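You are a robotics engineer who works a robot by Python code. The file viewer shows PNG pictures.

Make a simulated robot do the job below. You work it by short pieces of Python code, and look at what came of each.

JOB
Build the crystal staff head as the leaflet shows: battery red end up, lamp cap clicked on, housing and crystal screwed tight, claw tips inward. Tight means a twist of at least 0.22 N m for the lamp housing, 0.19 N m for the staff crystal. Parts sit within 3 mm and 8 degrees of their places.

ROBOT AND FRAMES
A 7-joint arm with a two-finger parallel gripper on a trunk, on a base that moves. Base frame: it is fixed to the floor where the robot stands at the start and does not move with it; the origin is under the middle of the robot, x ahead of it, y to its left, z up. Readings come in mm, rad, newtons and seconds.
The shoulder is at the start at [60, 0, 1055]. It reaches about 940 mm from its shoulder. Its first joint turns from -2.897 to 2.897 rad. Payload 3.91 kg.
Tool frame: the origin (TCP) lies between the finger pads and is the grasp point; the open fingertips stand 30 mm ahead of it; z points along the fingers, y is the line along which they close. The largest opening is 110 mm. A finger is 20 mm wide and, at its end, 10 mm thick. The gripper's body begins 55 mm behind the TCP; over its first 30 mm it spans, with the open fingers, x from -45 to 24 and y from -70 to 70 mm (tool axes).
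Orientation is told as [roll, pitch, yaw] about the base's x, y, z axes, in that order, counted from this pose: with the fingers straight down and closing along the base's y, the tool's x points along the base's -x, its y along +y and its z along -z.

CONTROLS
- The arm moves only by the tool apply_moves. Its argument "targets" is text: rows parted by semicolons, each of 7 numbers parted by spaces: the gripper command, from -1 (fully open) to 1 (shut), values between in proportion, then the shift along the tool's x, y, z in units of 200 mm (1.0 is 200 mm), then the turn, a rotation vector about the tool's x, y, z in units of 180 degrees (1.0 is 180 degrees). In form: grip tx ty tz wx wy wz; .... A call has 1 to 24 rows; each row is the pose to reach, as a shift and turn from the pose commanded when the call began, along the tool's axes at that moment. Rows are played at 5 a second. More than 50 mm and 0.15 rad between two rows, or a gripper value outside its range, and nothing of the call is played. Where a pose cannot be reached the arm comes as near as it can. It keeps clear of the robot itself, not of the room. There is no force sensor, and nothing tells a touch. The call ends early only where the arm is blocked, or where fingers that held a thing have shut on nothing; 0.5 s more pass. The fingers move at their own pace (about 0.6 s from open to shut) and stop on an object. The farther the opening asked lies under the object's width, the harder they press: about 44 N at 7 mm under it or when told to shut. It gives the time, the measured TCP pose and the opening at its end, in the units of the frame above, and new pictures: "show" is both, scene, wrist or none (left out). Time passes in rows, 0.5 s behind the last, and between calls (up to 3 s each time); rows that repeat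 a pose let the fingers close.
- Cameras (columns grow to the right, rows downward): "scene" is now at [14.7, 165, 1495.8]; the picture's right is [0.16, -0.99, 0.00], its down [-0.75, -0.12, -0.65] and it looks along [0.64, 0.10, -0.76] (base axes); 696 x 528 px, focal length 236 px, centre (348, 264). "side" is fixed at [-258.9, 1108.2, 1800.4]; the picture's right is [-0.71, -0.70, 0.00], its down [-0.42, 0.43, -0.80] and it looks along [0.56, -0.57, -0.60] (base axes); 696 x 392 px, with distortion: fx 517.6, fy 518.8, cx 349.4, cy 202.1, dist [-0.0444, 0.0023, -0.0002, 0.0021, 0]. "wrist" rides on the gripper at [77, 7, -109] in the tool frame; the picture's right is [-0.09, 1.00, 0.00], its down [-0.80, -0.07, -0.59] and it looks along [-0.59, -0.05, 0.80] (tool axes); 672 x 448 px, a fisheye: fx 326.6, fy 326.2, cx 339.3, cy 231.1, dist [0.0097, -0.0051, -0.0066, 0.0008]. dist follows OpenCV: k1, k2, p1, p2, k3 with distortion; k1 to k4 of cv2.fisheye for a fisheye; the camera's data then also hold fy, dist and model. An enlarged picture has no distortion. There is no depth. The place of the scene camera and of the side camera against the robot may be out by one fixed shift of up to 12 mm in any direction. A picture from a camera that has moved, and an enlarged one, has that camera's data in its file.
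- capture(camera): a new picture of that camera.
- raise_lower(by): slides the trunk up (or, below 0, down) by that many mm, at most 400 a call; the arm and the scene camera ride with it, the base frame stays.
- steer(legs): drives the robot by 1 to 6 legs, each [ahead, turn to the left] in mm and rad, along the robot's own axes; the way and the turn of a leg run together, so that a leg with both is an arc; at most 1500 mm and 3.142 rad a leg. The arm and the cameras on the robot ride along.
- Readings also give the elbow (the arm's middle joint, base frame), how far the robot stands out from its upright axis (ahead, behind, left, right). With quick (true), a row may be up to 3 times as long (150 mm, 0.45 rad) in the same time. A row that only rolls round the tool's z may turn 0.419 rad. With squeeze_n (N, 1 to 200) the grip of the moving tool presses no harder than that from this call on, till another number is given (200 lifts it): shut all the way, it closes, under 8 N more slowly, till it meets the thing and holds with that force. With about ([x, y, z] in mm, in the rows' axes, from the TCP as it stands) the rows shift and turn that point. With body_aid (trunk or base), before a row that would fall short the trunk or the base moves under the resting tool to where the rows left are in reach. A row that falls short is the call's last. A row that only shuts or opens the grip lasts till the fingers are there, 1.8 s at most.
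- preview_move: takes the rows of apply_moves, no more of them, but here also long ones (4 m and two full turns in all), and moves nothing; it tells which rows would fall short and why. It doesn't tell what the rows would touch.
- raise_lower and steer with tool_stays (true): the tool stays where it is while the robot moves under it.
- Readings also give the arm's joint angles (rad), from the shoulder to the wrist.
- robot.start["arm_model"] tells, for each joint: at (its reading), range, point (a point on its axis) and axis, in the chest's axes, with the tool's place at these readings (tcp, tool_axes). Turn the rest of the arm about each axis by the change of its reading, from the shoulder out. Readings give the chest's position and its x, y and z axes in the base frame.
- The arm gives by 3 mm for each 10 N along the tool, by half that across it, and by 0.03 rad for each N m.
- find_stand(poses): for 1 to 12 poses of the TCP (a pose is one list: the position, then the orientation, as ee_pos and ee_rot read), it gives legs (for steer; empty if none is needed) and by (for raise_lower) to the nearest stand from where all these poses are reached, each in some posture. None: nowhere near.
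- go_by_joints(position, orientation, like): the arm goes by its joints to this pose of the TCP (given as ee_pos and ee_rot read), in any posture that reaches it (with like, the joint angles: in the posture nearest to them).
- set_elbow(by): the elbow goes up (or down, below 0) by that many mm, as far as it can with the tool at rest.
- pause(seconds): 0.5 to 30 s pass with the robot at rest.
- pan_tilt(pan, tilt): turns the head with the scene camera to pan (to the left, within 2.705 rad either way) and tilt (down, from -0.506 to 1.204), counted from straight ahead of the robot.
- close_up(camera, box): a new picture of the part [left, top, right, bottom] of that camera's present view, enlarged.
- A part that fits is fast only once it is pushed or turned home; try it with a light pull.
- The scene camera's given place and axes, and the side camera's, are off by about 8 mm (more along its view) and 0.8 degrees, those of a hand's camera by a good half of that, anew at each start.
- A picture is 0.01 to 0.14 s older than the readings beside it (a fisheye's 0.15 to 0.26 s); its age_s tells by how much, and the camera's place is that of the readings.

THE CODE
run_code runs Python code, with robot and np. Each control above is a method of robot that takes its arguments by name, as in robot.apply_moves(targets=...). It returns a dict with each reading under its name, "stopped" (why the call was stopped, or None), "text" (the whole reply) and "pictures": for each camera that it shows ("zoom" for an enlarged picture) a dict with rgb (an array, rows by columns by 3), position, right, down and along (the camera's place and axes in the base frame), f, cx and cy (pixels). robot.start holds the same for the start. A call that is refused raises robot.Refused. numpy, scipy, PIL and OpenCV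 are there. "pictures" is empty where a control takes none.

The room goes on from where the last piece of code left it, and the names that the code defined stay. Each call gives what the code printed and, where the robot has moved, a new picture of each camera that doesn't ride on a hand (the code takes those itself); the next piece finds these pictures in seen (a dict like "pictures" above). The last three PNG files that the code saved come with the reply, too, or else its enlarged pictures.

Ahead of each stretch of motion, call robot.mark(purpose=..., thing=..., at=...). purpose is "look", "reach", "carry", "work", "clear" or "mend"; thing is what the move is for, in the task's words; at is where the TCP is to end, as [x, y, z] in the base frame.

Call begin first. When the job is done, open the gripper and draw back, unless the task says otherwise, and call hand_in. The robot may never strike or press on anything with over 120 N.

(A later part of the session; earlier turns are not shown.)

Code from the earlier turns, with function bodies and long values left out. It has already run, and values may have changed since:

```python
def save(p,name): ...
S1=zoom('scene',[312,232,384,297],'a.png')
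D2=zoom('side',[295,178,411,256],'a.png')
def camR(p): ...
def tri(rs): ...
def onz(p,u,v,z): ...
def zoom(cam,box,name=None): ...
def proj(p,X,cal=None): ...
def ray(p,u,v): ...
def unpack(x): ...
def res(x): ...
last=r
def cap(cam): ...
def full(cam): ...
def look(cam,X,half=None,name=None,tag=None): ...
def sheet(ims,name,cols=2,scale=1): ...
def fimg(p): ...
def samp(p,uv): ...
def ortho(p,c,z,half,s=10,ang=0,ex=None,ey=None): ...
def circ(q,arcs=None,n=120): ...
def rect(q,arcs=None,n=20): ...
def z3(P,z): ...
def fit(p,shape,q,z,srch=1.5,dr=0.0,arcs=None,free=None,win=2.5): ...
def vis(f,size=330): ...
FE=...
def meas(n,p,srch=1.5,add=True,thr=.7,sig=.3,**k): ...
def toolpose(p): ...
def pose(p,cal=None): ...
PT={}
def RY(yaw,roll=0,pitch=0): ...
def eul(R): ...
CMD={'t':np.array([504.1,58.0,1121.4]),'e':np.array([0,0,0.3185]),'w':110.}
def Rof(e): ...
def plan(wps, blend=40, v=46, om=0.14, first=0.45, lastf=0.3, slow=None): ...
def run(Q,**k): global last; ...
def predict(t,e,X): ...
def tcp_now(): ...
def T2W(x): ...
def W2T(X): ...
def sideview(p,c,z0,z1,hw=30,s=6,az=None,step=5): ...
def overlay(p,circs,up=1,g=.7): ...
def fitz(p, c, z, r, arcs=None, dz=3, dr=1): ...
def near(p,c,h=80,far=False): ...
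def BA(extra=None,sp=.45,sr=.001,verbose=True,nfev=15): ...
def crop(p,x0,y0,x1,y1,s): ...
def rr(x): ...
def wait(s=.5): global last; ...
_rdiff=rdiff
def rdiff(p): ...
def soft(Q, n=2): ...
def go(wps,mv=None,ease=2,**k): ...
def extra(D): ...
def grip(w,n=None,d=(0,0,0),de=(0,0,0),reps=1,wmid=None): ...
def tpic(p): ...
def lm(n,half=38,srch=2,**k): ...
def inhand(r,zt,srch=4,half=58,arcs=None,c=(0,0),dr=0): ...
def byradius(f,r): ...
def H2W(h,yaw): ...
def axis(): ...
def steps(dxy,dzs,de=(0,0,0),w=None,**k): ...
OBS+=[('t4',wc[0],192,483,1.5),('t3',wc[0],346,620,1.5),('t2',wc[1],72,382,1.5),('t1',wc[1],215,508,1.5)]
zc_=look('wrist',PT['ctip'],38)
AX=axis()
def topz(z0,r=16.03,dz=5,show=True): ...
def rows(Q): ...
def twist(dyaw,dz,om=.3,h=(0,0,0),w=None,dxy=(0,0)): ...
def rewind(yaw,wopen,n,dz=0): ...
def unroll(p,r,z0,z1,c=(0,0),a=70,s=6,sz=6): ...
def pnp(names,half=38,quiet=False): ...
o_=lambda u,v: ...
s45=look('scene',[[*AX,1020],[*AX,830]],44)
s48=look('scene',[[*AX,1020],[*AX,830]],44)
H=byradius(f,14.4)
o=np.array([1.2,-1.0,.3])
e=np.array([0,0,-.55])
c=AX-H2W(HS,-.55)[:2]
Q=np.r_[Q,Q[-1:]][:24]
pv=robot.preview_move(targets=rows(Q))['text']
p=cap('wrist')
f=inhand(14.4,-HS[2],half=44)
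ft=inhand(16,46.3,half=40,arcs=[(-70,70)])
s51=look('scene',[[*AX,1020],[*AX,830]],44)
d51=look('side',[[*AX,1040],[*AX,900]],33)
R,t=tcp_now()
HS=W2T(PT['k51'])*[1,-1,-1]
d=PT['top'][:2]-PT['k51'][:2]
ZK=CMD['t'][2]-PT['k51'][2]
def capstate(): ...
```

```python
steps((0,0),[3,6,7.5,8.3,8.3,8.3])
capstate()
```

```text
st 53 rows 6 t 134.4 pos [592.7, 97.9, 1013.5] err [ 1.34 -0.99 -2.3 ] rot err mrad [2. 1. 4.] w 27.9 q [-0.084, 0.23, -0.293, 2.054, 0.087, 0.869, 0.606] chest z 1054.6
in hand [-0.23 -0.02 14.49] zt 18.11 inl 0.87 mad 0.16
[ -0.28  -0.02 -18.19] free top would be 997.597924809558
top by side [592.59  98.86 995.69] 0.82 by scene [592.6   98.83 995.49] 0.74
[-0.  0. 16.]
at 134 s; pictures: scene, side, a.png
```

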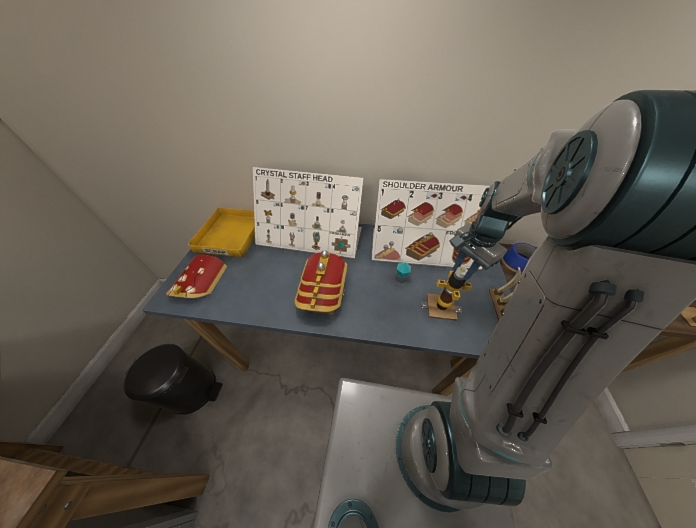

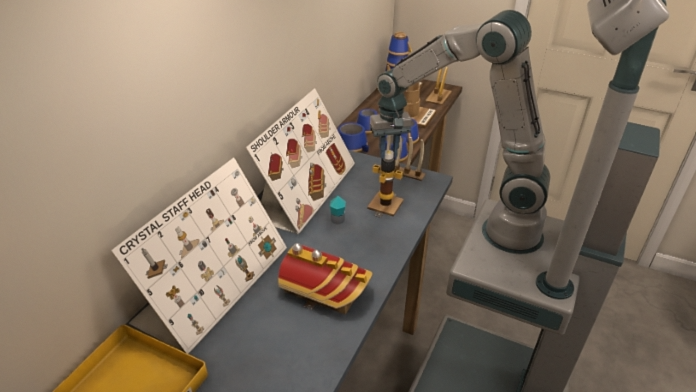

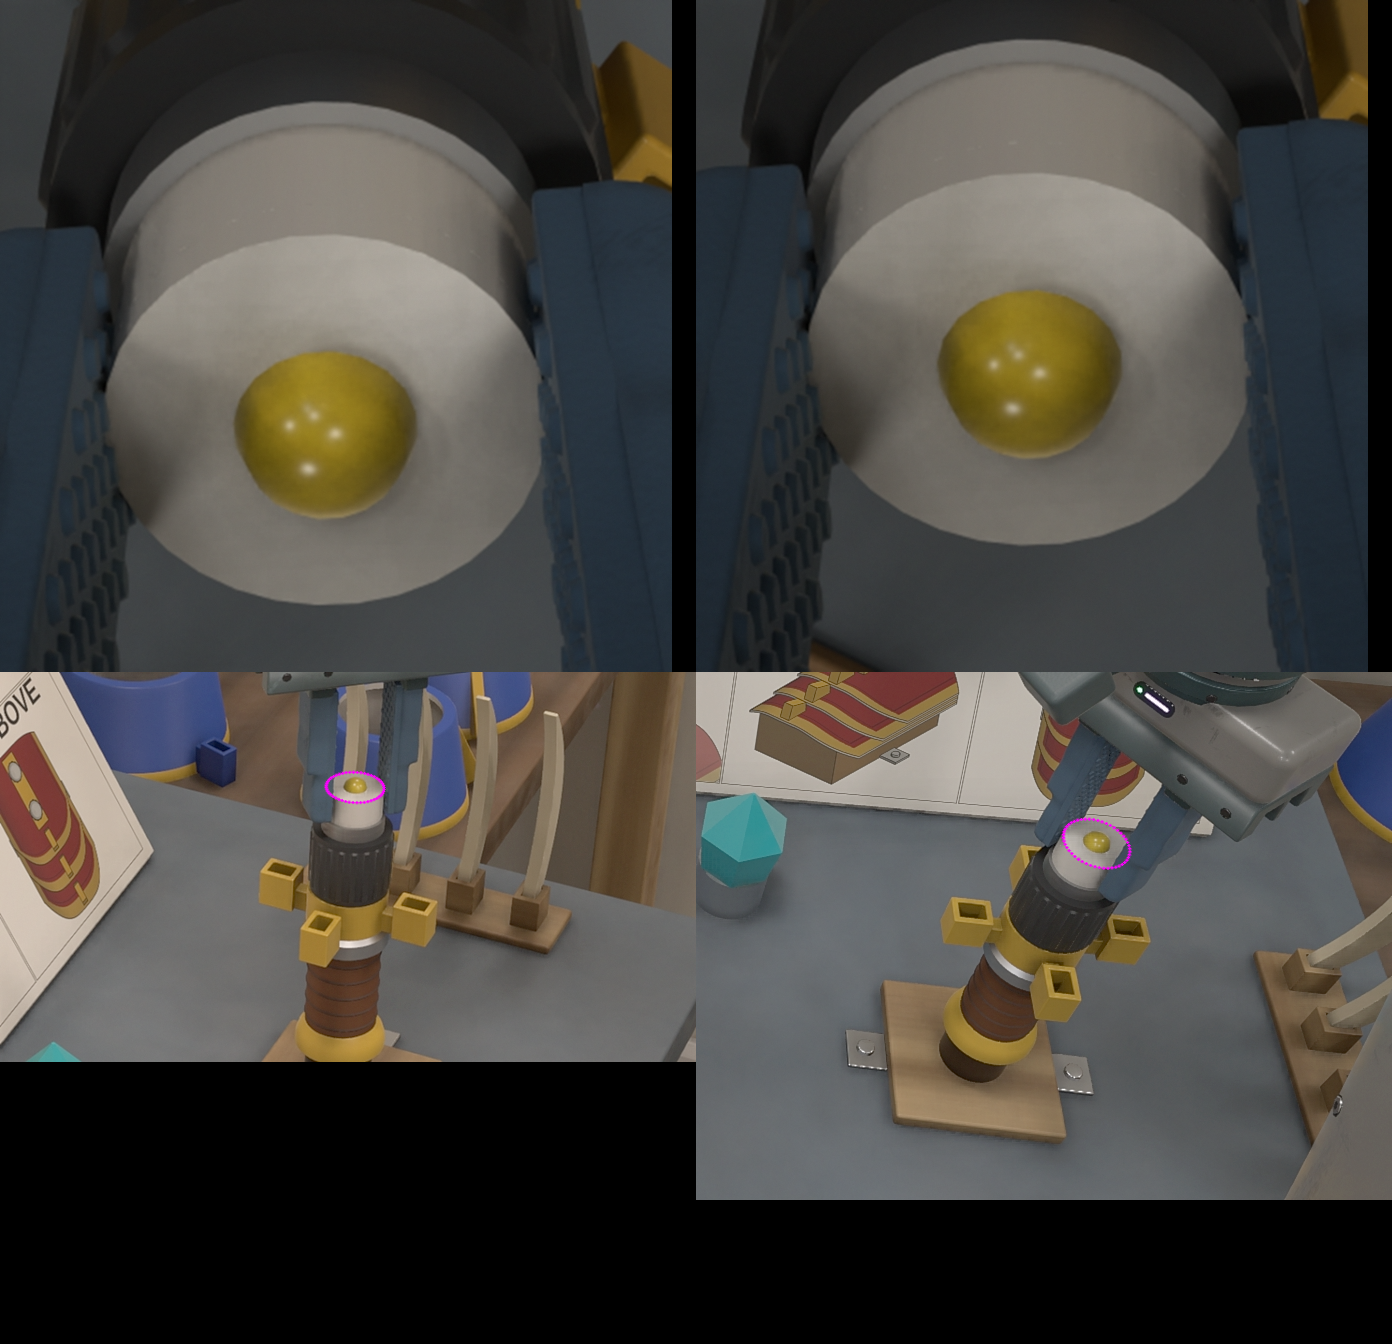

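```python
robot.mark(purpose='clear',thing='lamp cap',at=[593,99,1055])
grip(60)
f=inhand(14.5,19.5,half=44); print(byradius(f,14.5)); a,b=topz(996,14.55,dz=2)
sc=look('scene',[[645,259,845]],44); dc=look('side',[[645,259,845]],33); wcr=look('wrist',[[645,259,850]],50)
sheet([a,wcr,sc,dc],'a.png')
```

```text
st 54 rows 1 t 135.6 pos [591.5, 98.8, 1017.1] err [ 0.14 -0.09  1.3 ] rot err mrad [1. 1. 3.] w 59.8 q [-0.086, 0.227, -0.293, 2.051, 0.087, 0.874, 0.609] chest z 1054.7
in hand [ 1.15 -0.65 14.43] zt 19.5 inl 0.99 mad 0.16
[  0.74  -0.61 -20.12]
top by side [592.75  98.99 995.69] 0.96 by scene [592.62  98.94 995.49] 0.9
at 136 s; pictures: scene, side, a.png
```

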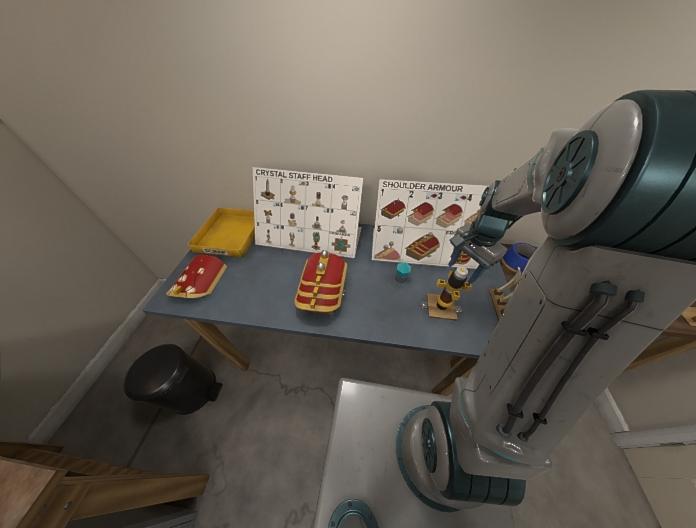

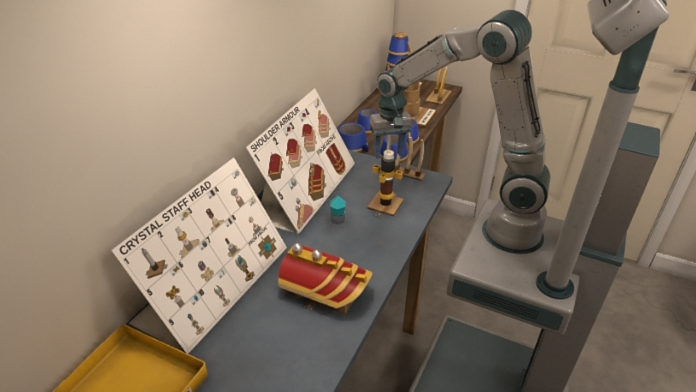

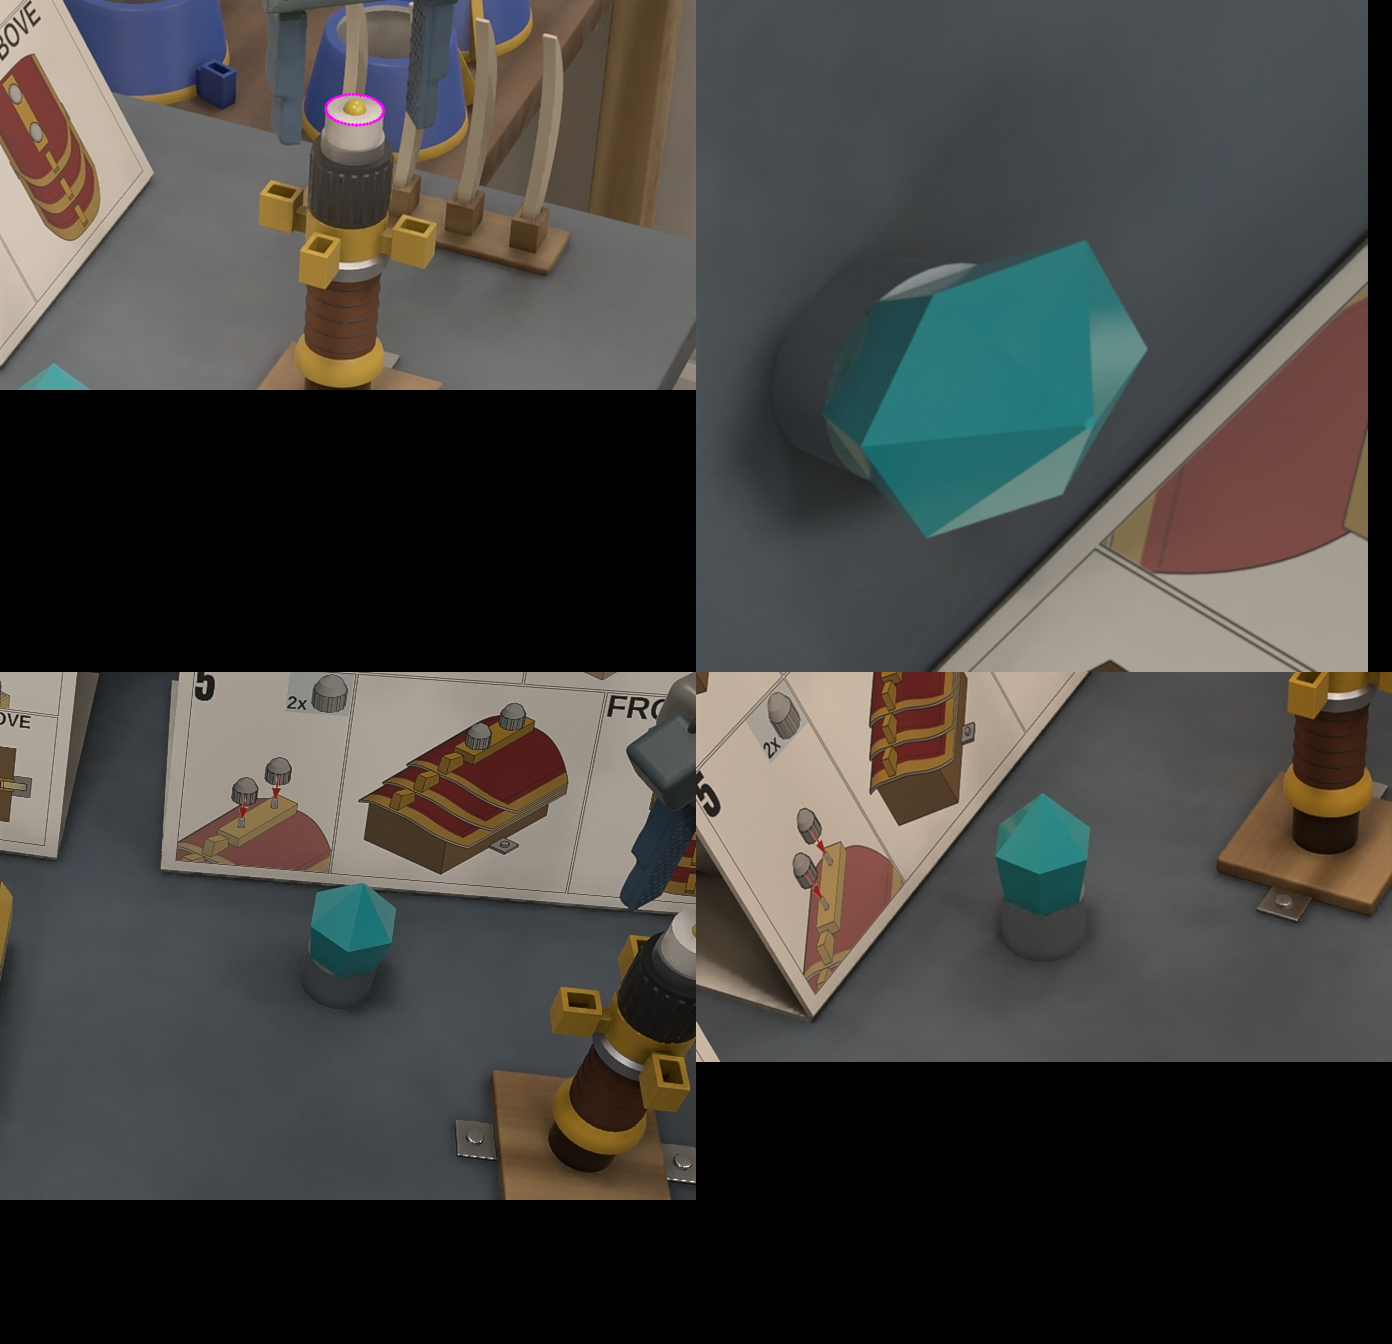

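```python
V=[(237,295),(390,240),(451,348),(367,494),(231,538),(166,446)]; V2=[(336,125),(524,120),(648,423),(481,427),(324,287)]
for z_ in (858,860,862):
    X=np.array([onz(wcr,*v,z_) for v in V]); print(z_,X.mean(0),np.linalg.norm(X-X.mean(0),axis=1),np.degrees(np.arctan2(*(X-X.mean(0))[:,[1,0]].T)))
print(PT['ctip'],onz(wcr,394,424,PT['ctip'][2]))
X2=np.array([onz(zc_,*v,860) for v in V2]); X=np.array([onz(wcr,*v,860) for v in V])
for v,x in zip(V2,X2): print(tri([ray(zc_,*v),ray(wcr,*V[np.linalg.norm(X-x,axis=1).argmin()])]))
print([fitz(p_,PT['ctip'],798.8,21.6,near(p_,PT['ctip']),dz=.1,dr=1.5) for p_ in (dc,sc,D2,S1)])
print([fit(p_,circ,[*PT['ctip'][:2],21.5],798.8,1.5,.5,arcs=near(p_,PT['ctip'],88))['q'] for p_ in (dc,sc,D2,S1,wcr)])
```

```text
858 [645.6  261.45 858.  ] [27.26 27.18 27.07 27.28 27.28 27.02] [-167.41  132.13   72.68   12.37  -47.68 -107.75]
860 [644.69 260.64 860.  ] [27.06 26.98 26.87 27.08 27.08 26.82] [-167.41  132.13   72.68   12.37  -47.68 -107.75]
862 [643.78 259.84 862.  ] [26.86 26.78 26.67 26.88 26.88 26.62] [-167.41  132.13   72.68   12.37  -47.68 -107.75]
[645.25 259.7  891.41] [644.23 259.87 891.41]
(array([671.81, 266.98, 858.88]), [0.1, 0.1])
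(array([663.46, 240.95, 858.93]), [0.0, 0.0])
(array([618.65, 255.16, 859.07]), [0.1, 0.1])
(array([626.96, 281.1 , 859.08]), [0.0, 0.0])
(array([653.44, 287.1 , 858.79]), [0.2, 0.2])
[array([798.69,  21.36]), array([798.69,  21.66]), array([798.89,  21.54]), array([798.89,  21.54])]
[array([645.55, 259.77,  21.47]), array([644.91, 260.03,  21.29]), array([645.46, 259.82,  21.46]), array([645.12, 259.68,  21.3 ]), array([644.22, 260.37,  21.48])]
at 136 s; pictures: none, as the robot has not moved
```

```python
s=np.array([645.3,259.9,858.9]); YC=np.radians(132.35); robot.mark(purpose='reach',thing='staff crystal',at=s.tolist())
o=np.array([1.0,-.4,.3])
Q=soft(plan([(np.r_[CMD['t'][:2],1062],None,66),(np.array([s[0],s[1],1040])-o,None,76),(np.array([s[0],s[1],925])-o,YC,76)],blend=[18,70],om=.148,first=.7,lastf=.4)); print(len(Q))
pv=robot.preview_move(targets=rows(Q))['text']; print(pv); assert 'every row' in pv
run(Q)
def hexa(q,arcs=None,n=16):
    t=np.linspace(-.42,.42,n)[:,None]; P=[];N=[]
    for k in range(6):
        if arcs is None or k in arcs:
            a=q[2]+k*np.pi/3; nn=np.array([np.cos(a),np.sin(a)]); tt=np.array([-nn[1],nn[0]]); P.append(np.array(q[:2])+nn*q[3]/2+t*tt*q[3]/np.sqrt(3)); N.append(np.tile(nn,(n,1)))
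    return np.concatenate(P),np.concatenate(N)
p=cap('wrist'); w=look('wrist',T2W([0,0,66]),58); f=fit(tpic(w),hexa,[0,0,np.pi/6,46.8],-66.1,3); print(f['q'],f['inl'],_rdiff(p)[3:])
sheet([vis(f,672),p],'a.png')
```

```text
23
every row is in reach
st 55 rows 23 t 140.3 pos [643.4, 259.7, 923.5] err [-0.9 -0.6 -1.2] rot err mrad [ 5.   -2.    4.06] w 75.8 q [0.059, 0.59, 0.25, 1.789, -0.197, 0.791, -1.705] chest z 1054.5
[-1.87  0.42  0.53 47.51] 1.0 [-0.73 -1.03 -0.67]
at 140 s; pictures: scene, side, a.png
```

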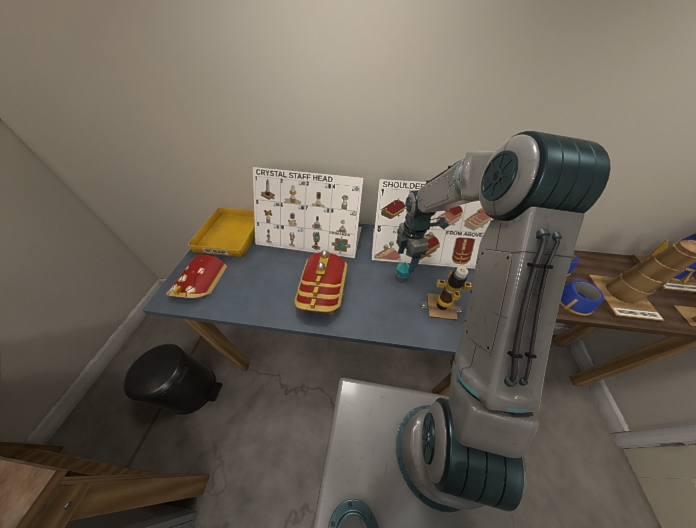

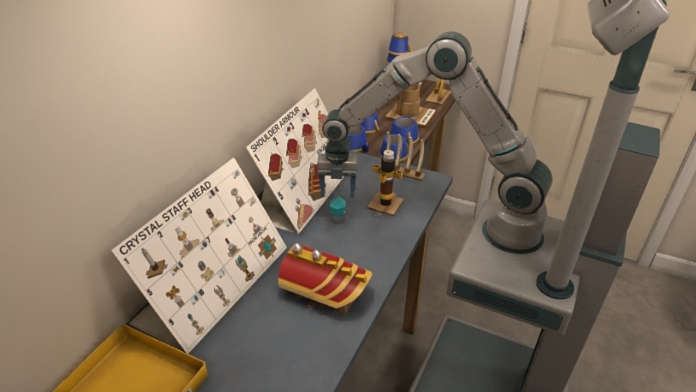

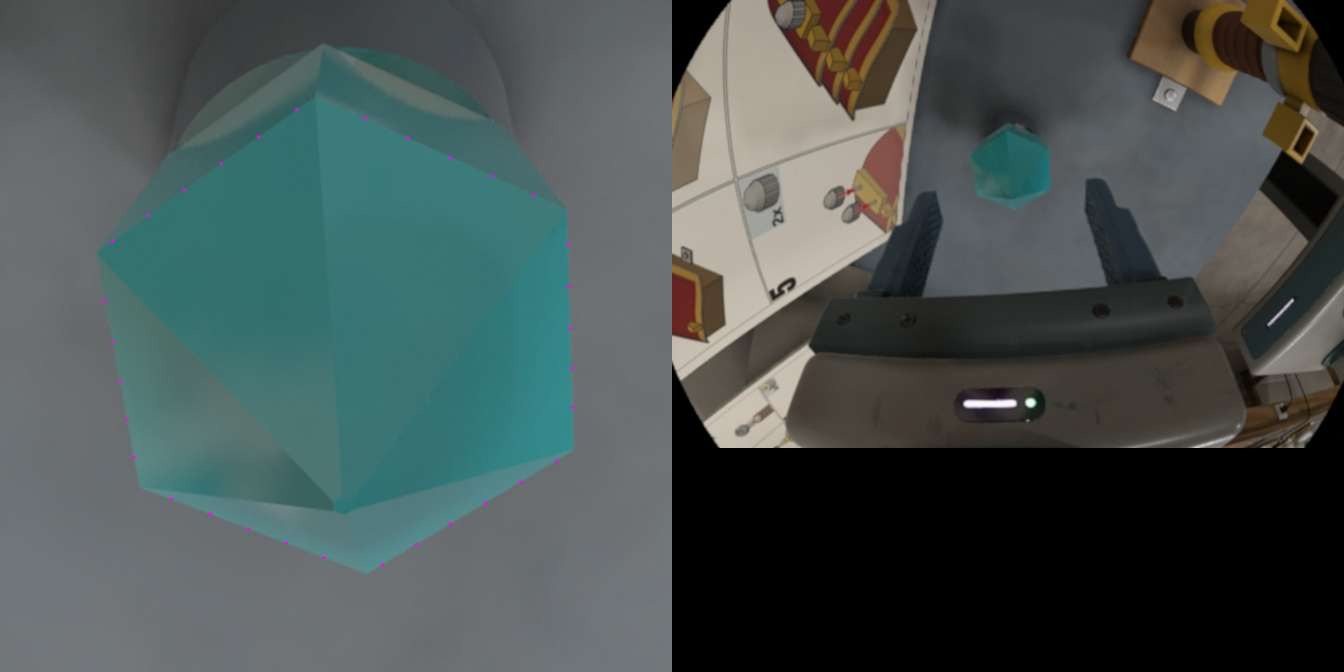

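```python
AF=46.9
def hexhand(zt,srch=3,ang=np.pi/6,arcs=None):
    w=look('wrist',T2W([3,0,zt]),72); h=tpic(w); f=fit(h,hexa,[0,0,ang,AF],-zt,srch,arcs=arcs or [0,1,4,5],win=4); f['w']=w
    t=pose(h)[1]; X=np.r_[f['q'][:2],-zt]; f['H']=t+(X-t)*AF/f['q'][3]; print('hex',np.round(f['q'],3).tolist(),round(f['inl'],2),'->',f['H'],'deg',round(np.degrees(f['q'][2])-30,2)); return f
d=H2W([-.8,.35,0],YC)
go([(CMD['t']+[d[0],d[1],-64.8],[-.001,0,YC],66)],v=22)
f=hexhand(0); print(_rdiff(full('wrist'))[3:])
sheet([vis(f,672),full('wrist')],'a.png')
if f['inl']>.6 and np.hypot(*f['q'][:2])<1.6:
    grip(0,30,reps=2); f=hexhand(0); print(_rdiff(full('wrist'))[3:])
    sheet([vis(f,672),full('wrist')],'a.png')
```

```text
st 56 rows 8 t 142.1 pos [644.7, 262.3, 860.8] err [0.68 1.17 0.9 ] rot err mrad [-3.    5.    3.06] w 67.2 q [0.037, 0.7, 0.222, 1.815, -0.239, 0.649, -1.667] chest z 1054.5
hex [0.723, -0.397, 0.519, 46.945] 1.0 -> [ 0.81 -0.41  0.11] deg -0.28
[ 0.09  1.39 -0.1 ]
st 57 rows 2 t 143.3 pos [644.8, 262.4, 860.4] err [0.78 1.27 0.5 ] rot err mrad [-3.    5.    3.06] w 52.6 q [0.035, 0.702, 0.22, 1.813, -0.239, 0.649, -1.667] chest z 1054.5
hex [0.554, 0.112, 0.519, 47.076] 1.0 -> [0.88 0.08 0.43] deg -0.25
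[ 0.1   1.33 -0.09]
at 143 s; pictures: scene, side, a.png
```

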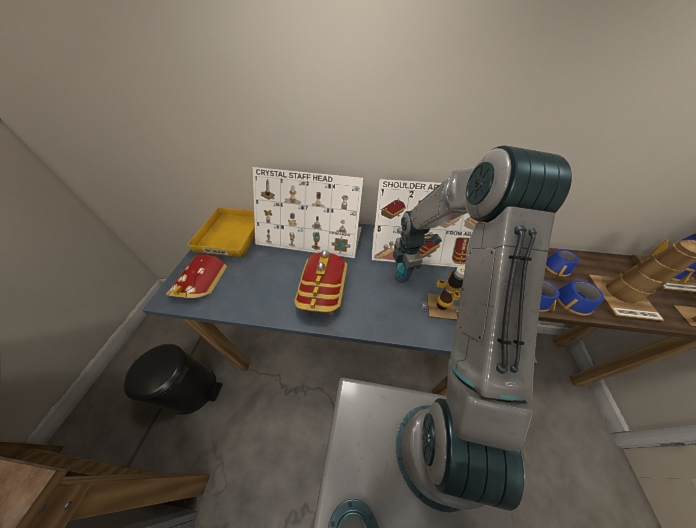

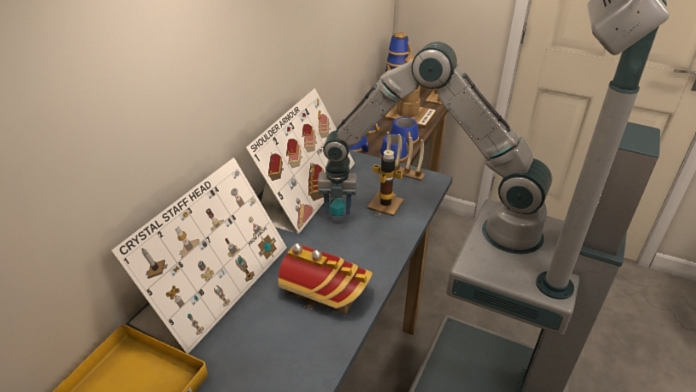

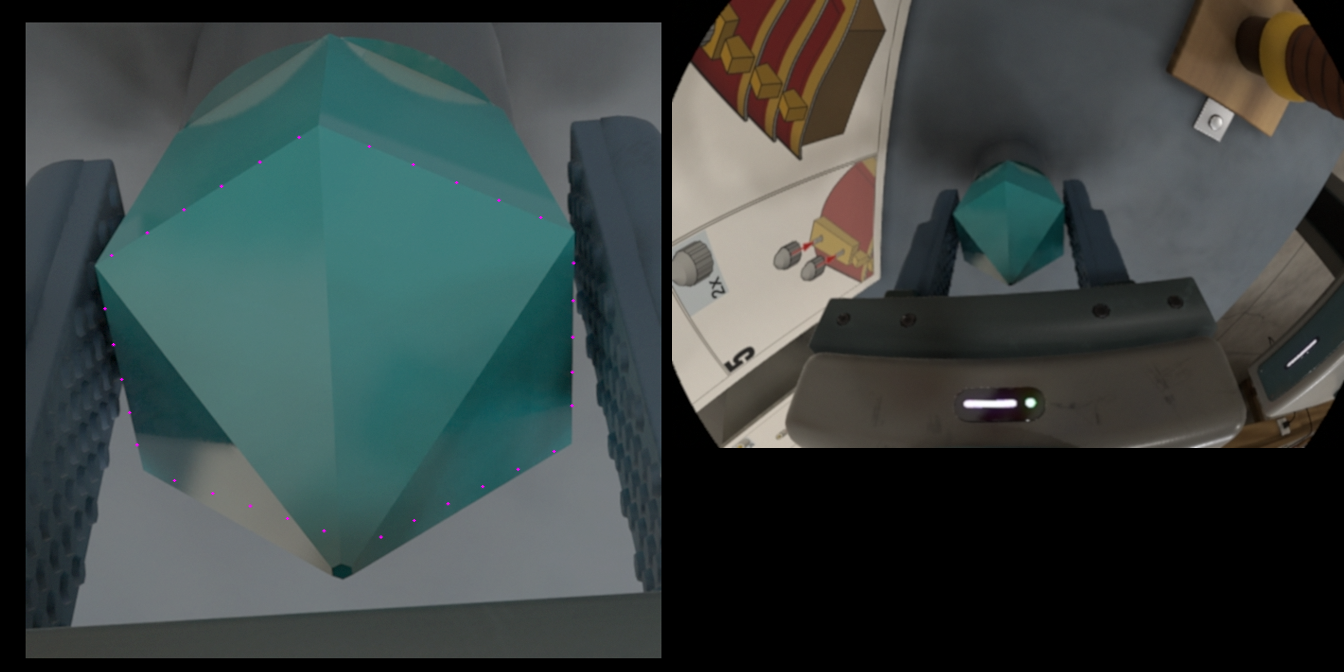

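```python
def botinhand(zb=60,srch=3):
    w=look('wrist',T2W([8,0,zb]),44); f=fit(tpic(w),circ,[.5,0,21.45],-zb,srch,arcs=[(-75,75)],free=[0,1],win=4); f['w']=w; print('bottom',f['q'],round(f['inl'],2)); return f
HS=np.array([.55,.1,0]); fb0=botinhand()
o=np.array([1.1,-.8,.1]); e=np.array([0,0,2.62]); c=AX-H2W(HS,2.62)[:2]
robot.mark(purpose='carry',thing='staff crystal',at=[float(c[0]),float(c[1]),1036])
Q=soft(plan([(np.r_[CMD['t'][:2],1092],None,0),(np.r_[c,1094]-o,e,0),(np.r_[c,1059]-o,e,0)],blend=[60,16],v=40,slow=[(15,12),(-18,12)])); Q=np.r_[Q,Q[-1:]]
pv=robot.preview_move(targets=rows(Q))['text']; print(pv); assert 'every row' in pv
run(Q)
p=cap('wrist'); f=hexhand(0); fb=botinhand()
s58=look('scene',[[*AX,1080],[*AX,880]],44); d58=look('side',[[*AX,1090],[*AX,930]],33)
sheet([vis(fb0,500),overlay(fb['p'],[[*fb['q'][:2],-60,21.45]]),s58,d58],'a.png')
```

```text
bottom [ 1.32 -0.25 21.45] 0.78
every row is in reach
st 58 rows 18 t 147.0 pos [592.6, 99.4, 1058.4] err [ 1.62 -0.46 -0.5 ] rot err mrad [1. 0. 1.] w 52.6 q [0.443, 0.168, 0.3, 1.988, -0.056, 0.995, -2.417] chest z 1054.5
hex [0.571, 0.106, 0.519, 47.08] 0.97 -> [0.91 0.07 0.44] deg -0.29
bottom [ 1.41 -0.24 21.45] 0.65
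at 147 s; pictures: scene, side, a.png
```

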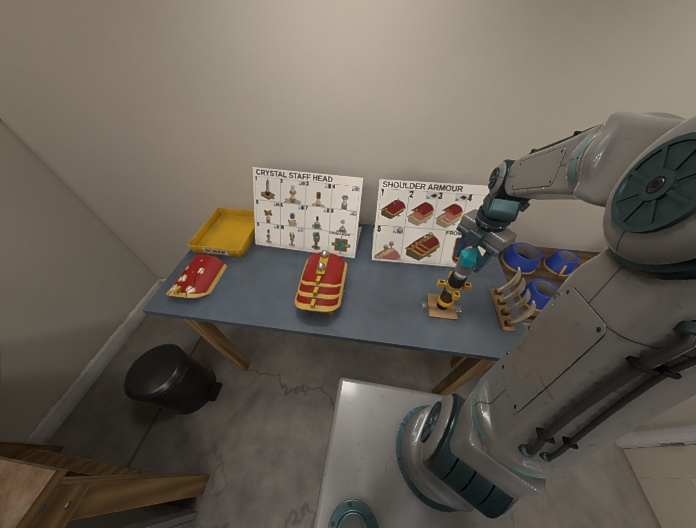

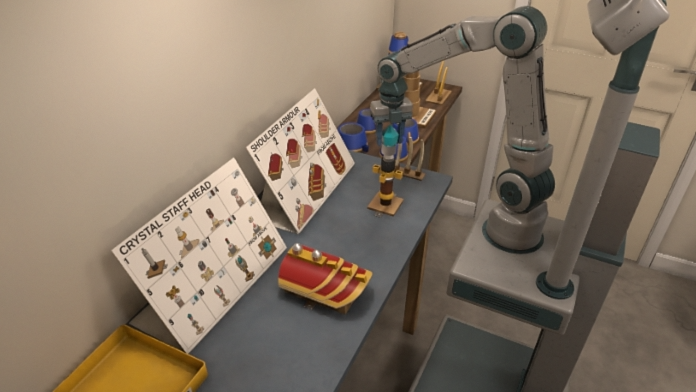

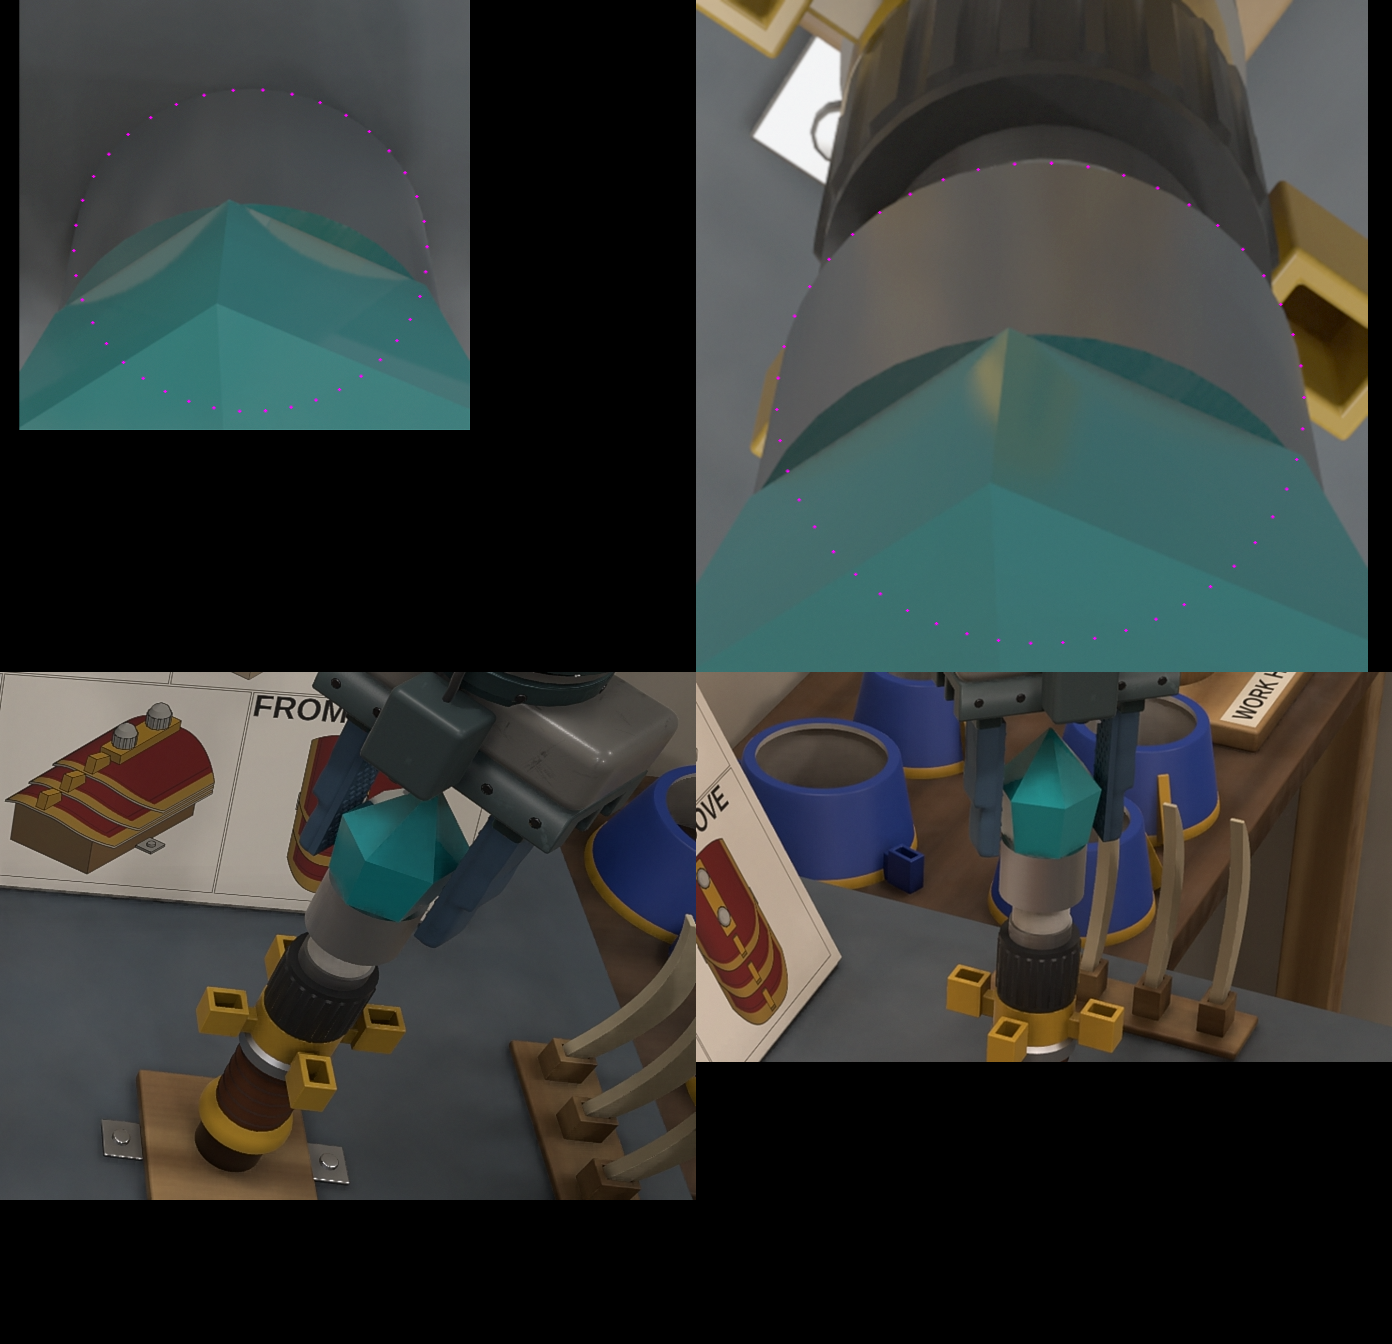

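```python
FE['b58']=(circ,[*AX,21.5],998.8); wh=look('wrist',[[*AX,945]],44); p=full('wrist')
F=[meas('b58',fb['w'],2.5,arcs=near(p,AX,80),free=[0,1],thr=.4,sig=1),meas('b58',s58,2.5,arcs=near(s58,AX,80),free=[0,1],thr=.5),meas('b58',d58,2.5,arcs=near(d58,AX,80),free=[0,1],thr=.5),
   meas('hub',wh,1.5,arcs=near(p,AX,40),free=[0,1],thr=.4,sig=3),meas('top',fb['w'],1.5,arcs=near(p,AX,45),free=[0,1],thr=.4,sig=1.5),meas('top',s58,1,arcs=near(s58,AX,70),free=[0,1],thr=.4)]
sheet([vis(f_,440) for f_ in F],'a.png',3)
BA(extra,sp=.8,sr=.0015,verbose=['stud','top','b58','hub']); R,t=tcp_now(); print(t,eul(R)*1000,t-CMD['t'],W2T(PT['b58'])); print('girdle',T2W([.57,-.1,0]))
```

```text
b58 wrist 58 [593.79  98.45  21.5 ] 0.7 0.3 
b58 scene 58 [592.01  99.13  21.5 ] 0.91 0.06 
b58 side 58 [591.94 100.49  21.5 ] 0.66 0.08 
hub wrist 58 [592.59  99.07  21.  ] 0.75 0.34 
top wrist 58 [592.61  98.68  16.03] 0.5 0.12 
top scene 58 [593.86  97.85  16.03] 0.77 0.29 
wrist [-0.31 -0.38  0.09] cam in tool [  88.15    8.65 -114.45] sd [0.16 0.24 0.44] fg [ 9.54  0.36 29.82] cost 143.5 323
('wrist', 25) [-0.67  0.29 -1.02] [-0.26 -0.74  0.58]
('wrist', 26) [ 0.58 -0.68 -1.  ] [ 0.1   0.78 -0.43]
('wrist', 28) [ 0.44 -0.48 -0.34] [0.26 0.99 0.06]
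('wrist', 31) [-0.04  0.84 -0.99] [-0.3  -0.38  0.77]
('wrist', 51) [-0.7  -0.86  0.85] [ 1.25 -0.44 -0.32]
('wrist', 58) [0.43 0.26 1.85] [-0.19  0.31 -0.26]
b58 [593.04  99.22 997.25] [0.25 0.24 0.5 ]
hub [592.45  99.53 936.39] [0.24 0.2  0.53]
stud [592.6   98.84 949.54] [0.21 0.16 0.5 ]
top [592.6   98.82 980.58] [0.24 0.24 0.5 ]
[ 592.67   99.64 1058.96] [   1.13    0.47 2619.16] [ 1.69 -0.22  0.06] [ 0.5   0.12 61.71]
girdle [ 593.21   99.44 1058.96]
at 147 s; pictures: a.png
```

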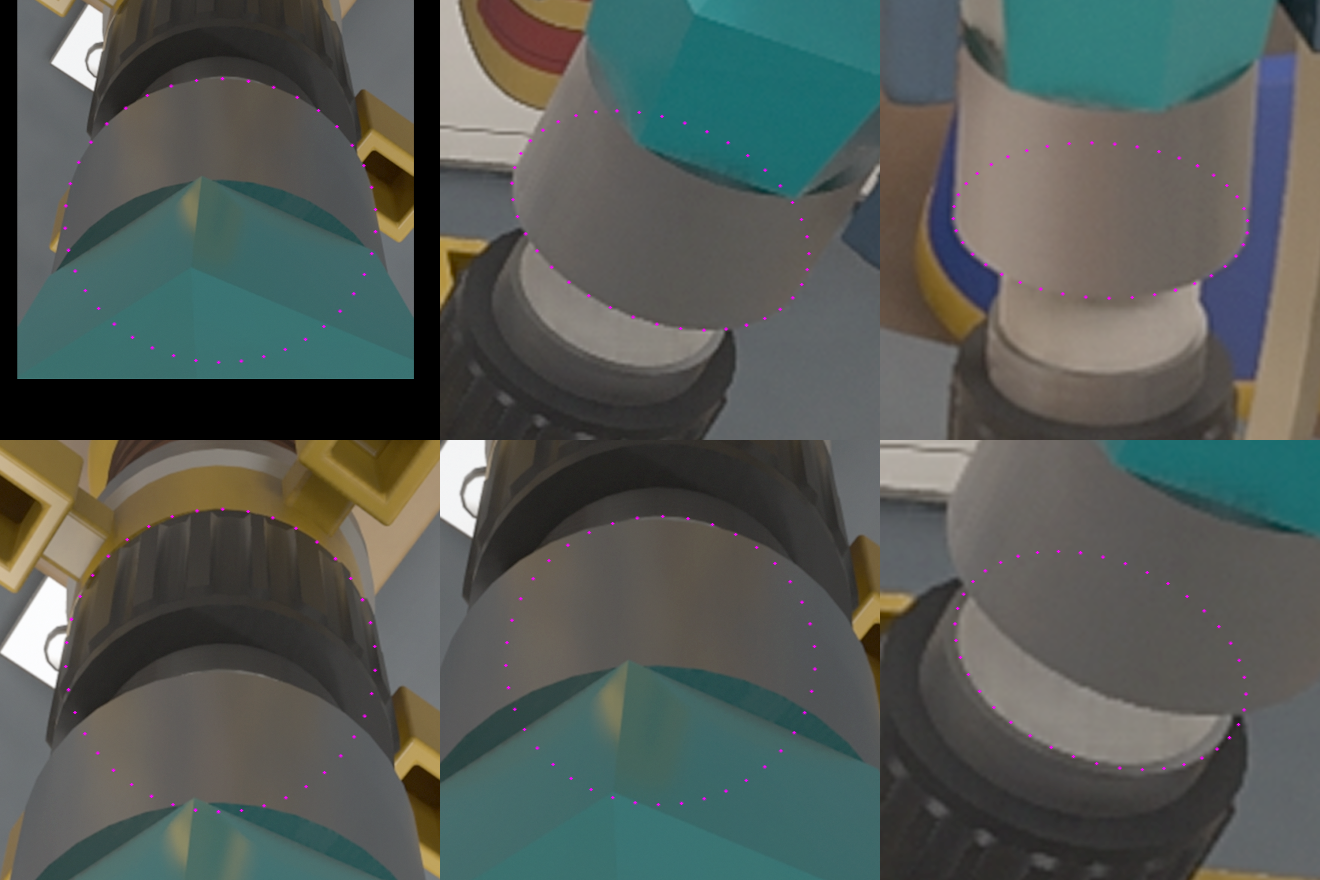

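```python
OBS[:]=[o_ for o_ in OBS if not(o_[0]=='top' and o_[1] is s58)]
BA(extra,sp=.8,sr=.0015,verbose=False); print(PT['b58'],PT['top'])
d=PT['top'][:2]-PT['b58'][:2]; ZB=CMD['t'][2]-PT['b58'][2]; print(d); assert np.abs(d).max()<1.2
D=975-PT['b58'][2]
steps(d,[-1,-3.5,-7.5,-11.5,-14.5,-17,-19.5,D+.7,D,D])
def botz(z0,dz=5):
    d=look('side',[[*AX,1070],[*AX,920]],33); s_=look('scene',[[*AX,1060],[*AX,880]],44); o=[]
    for p_ in (d,s_):
        a=fitz(p_,AX,z0,21.5,near(p_,AX,70),dz=dz,dr=0)[0]; o.append(overlay(p_,[z3(circ([*AX,21.5],near(p_,AX,80))[0][::6],a)],2)); print(p_['cam'],'bottom',a)
        u=(proj(p_,[*AX,985])*2).astype(int); o[-1]=o[-1][max(0,u[1]-300):u[1]+200,u[0]-300:u[0]+300]
    print('free bottom would be',CMD['t'][2]-ZB); return o
f=hexhand(0); fb=botinhand(61.5); a,b=botz(977)
sheet([a,b,fb['w'],f['w']],'a.png')
```

```text
wrist [-0.31 -0.38  0.09] cam in tool [  88.17    8.66 -114.46] sd [0.16 0.24 0.44] fg [ 9.54  0.36 29.82] cost 127.7 321
[593.22  99.02 997.58] [592.56  98.91 980.47]
[-0.66 -0.11]
st 59 rows 10 t 149.1 pos [590.9, 100.0, 1041.4] err [0.58 0.25 5.08] rot err mrad [0. 1. 1.] w 52.6 q [0.438, 0.19, 0.297, 2.019, -0.068, 0.939, -2.407] chest z 1054.7
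hex [0.61, 0.098, 0.519, 47.02] 0.97 -> [0.83 0.08 0.29] deg -0.24
bottom [ 1.12 -0.04 21.45] 0.93
side bottom 978.46
scene bottom 978.2
free bottom would be 975.0
at 149 s; pictures: scene, side, a.png
```

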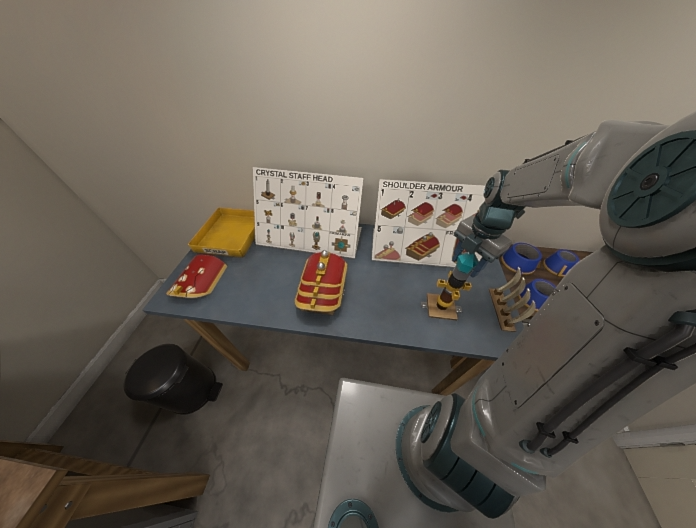

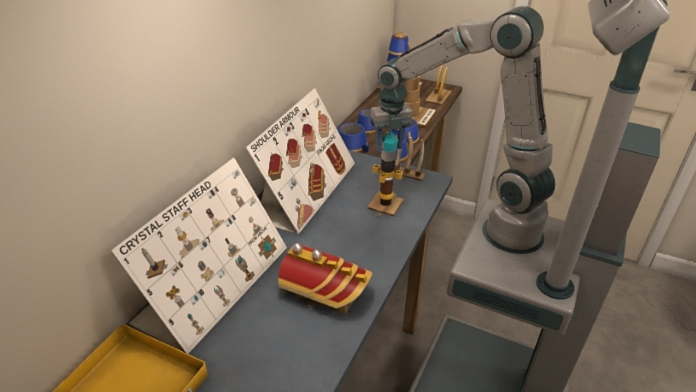

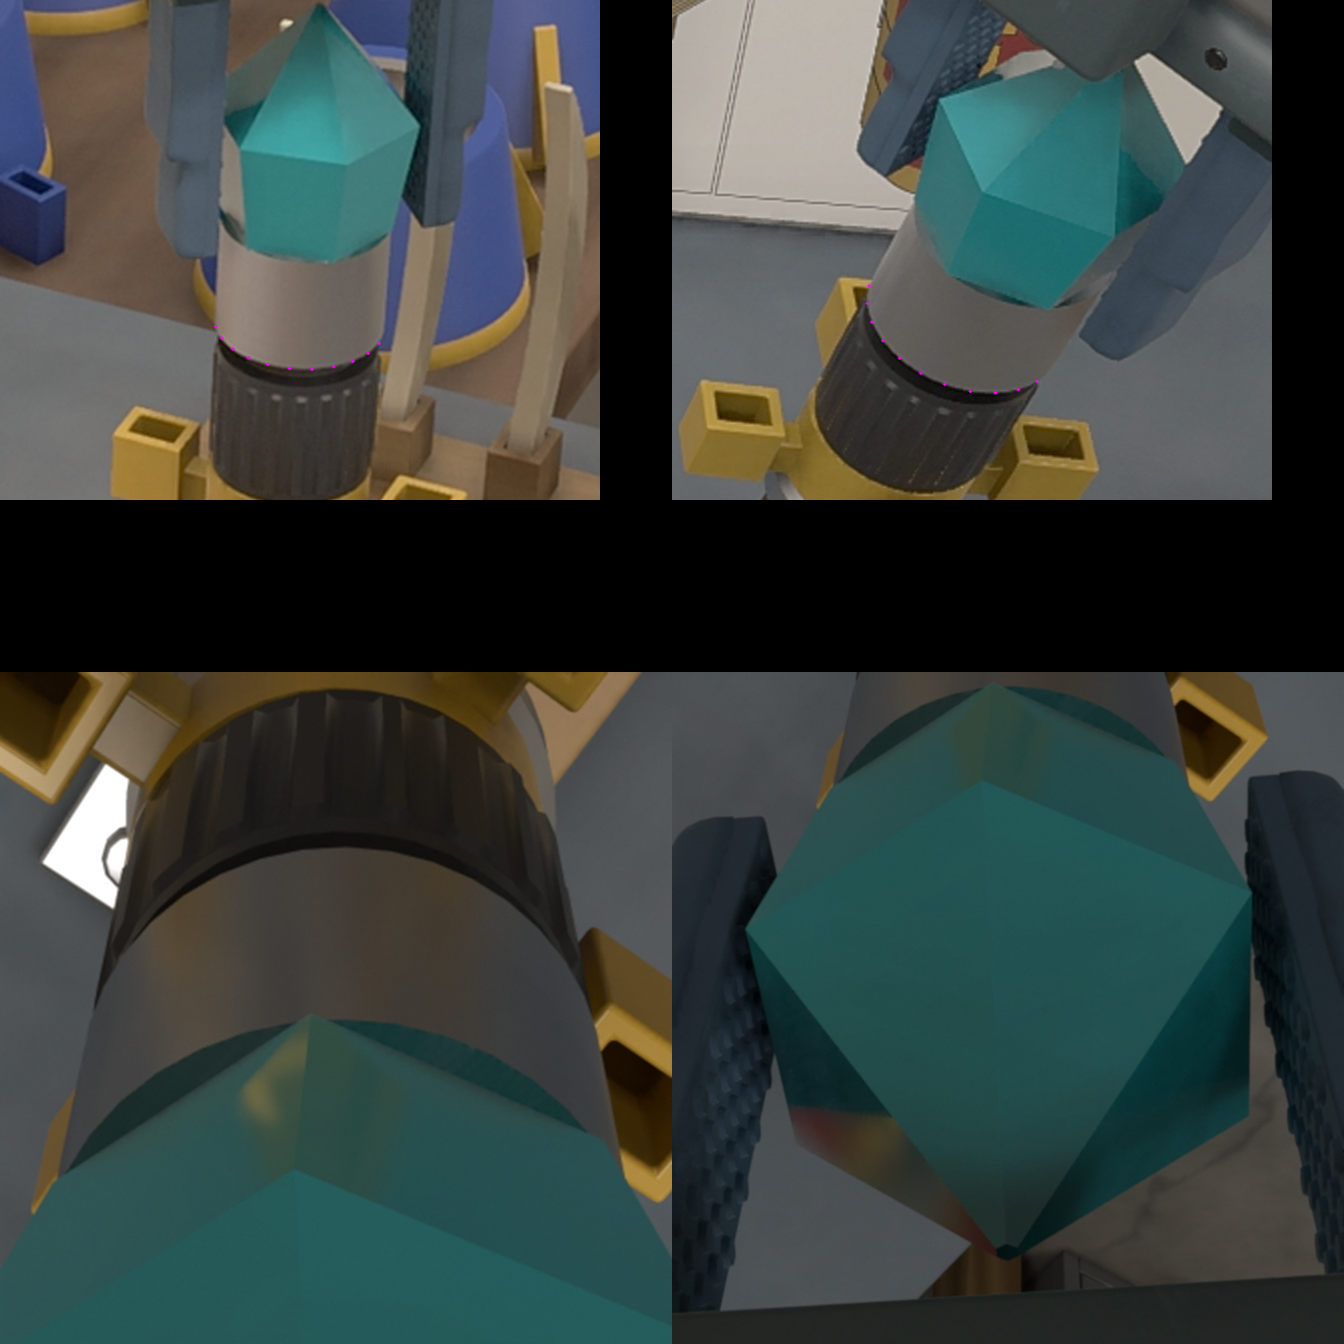

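```python
robot.mark(purpose='work',thing='staff crystal',at=[float(AX[0]),float(AX[1]),1034])
run(twist(-5.24,-.8,h=[.6,0]),squeeze_n=19)
f=hexhand(0); fb=botinhand(61.5); a,b=botz(976,3)
sheet([a,b,fb['w'],f['w']],'a.png')
```

```text
st 60 rows 21 t 153.4 pos [591.4, 98.8, 1037.0] err [ 1.08 -0.35  1.48] rot err mrad [ 1. -2.  4.] w 52.7 q [-0.141, 0.197, -0.354, 2.025, 0.084, 0.935, 2.679] chest z 1054.6
hex [0.561, 0.11, 0.519, 47.062] 1.0 -> [0.86 0.08 0.39] deg -0.27
bottom [ 1.13 -0.06 21.45] 1.0
side bottom 975.91
scene bottom 975.75
free bottom would be 974.2
at 153 s; pictures: scene, side, a.png
```

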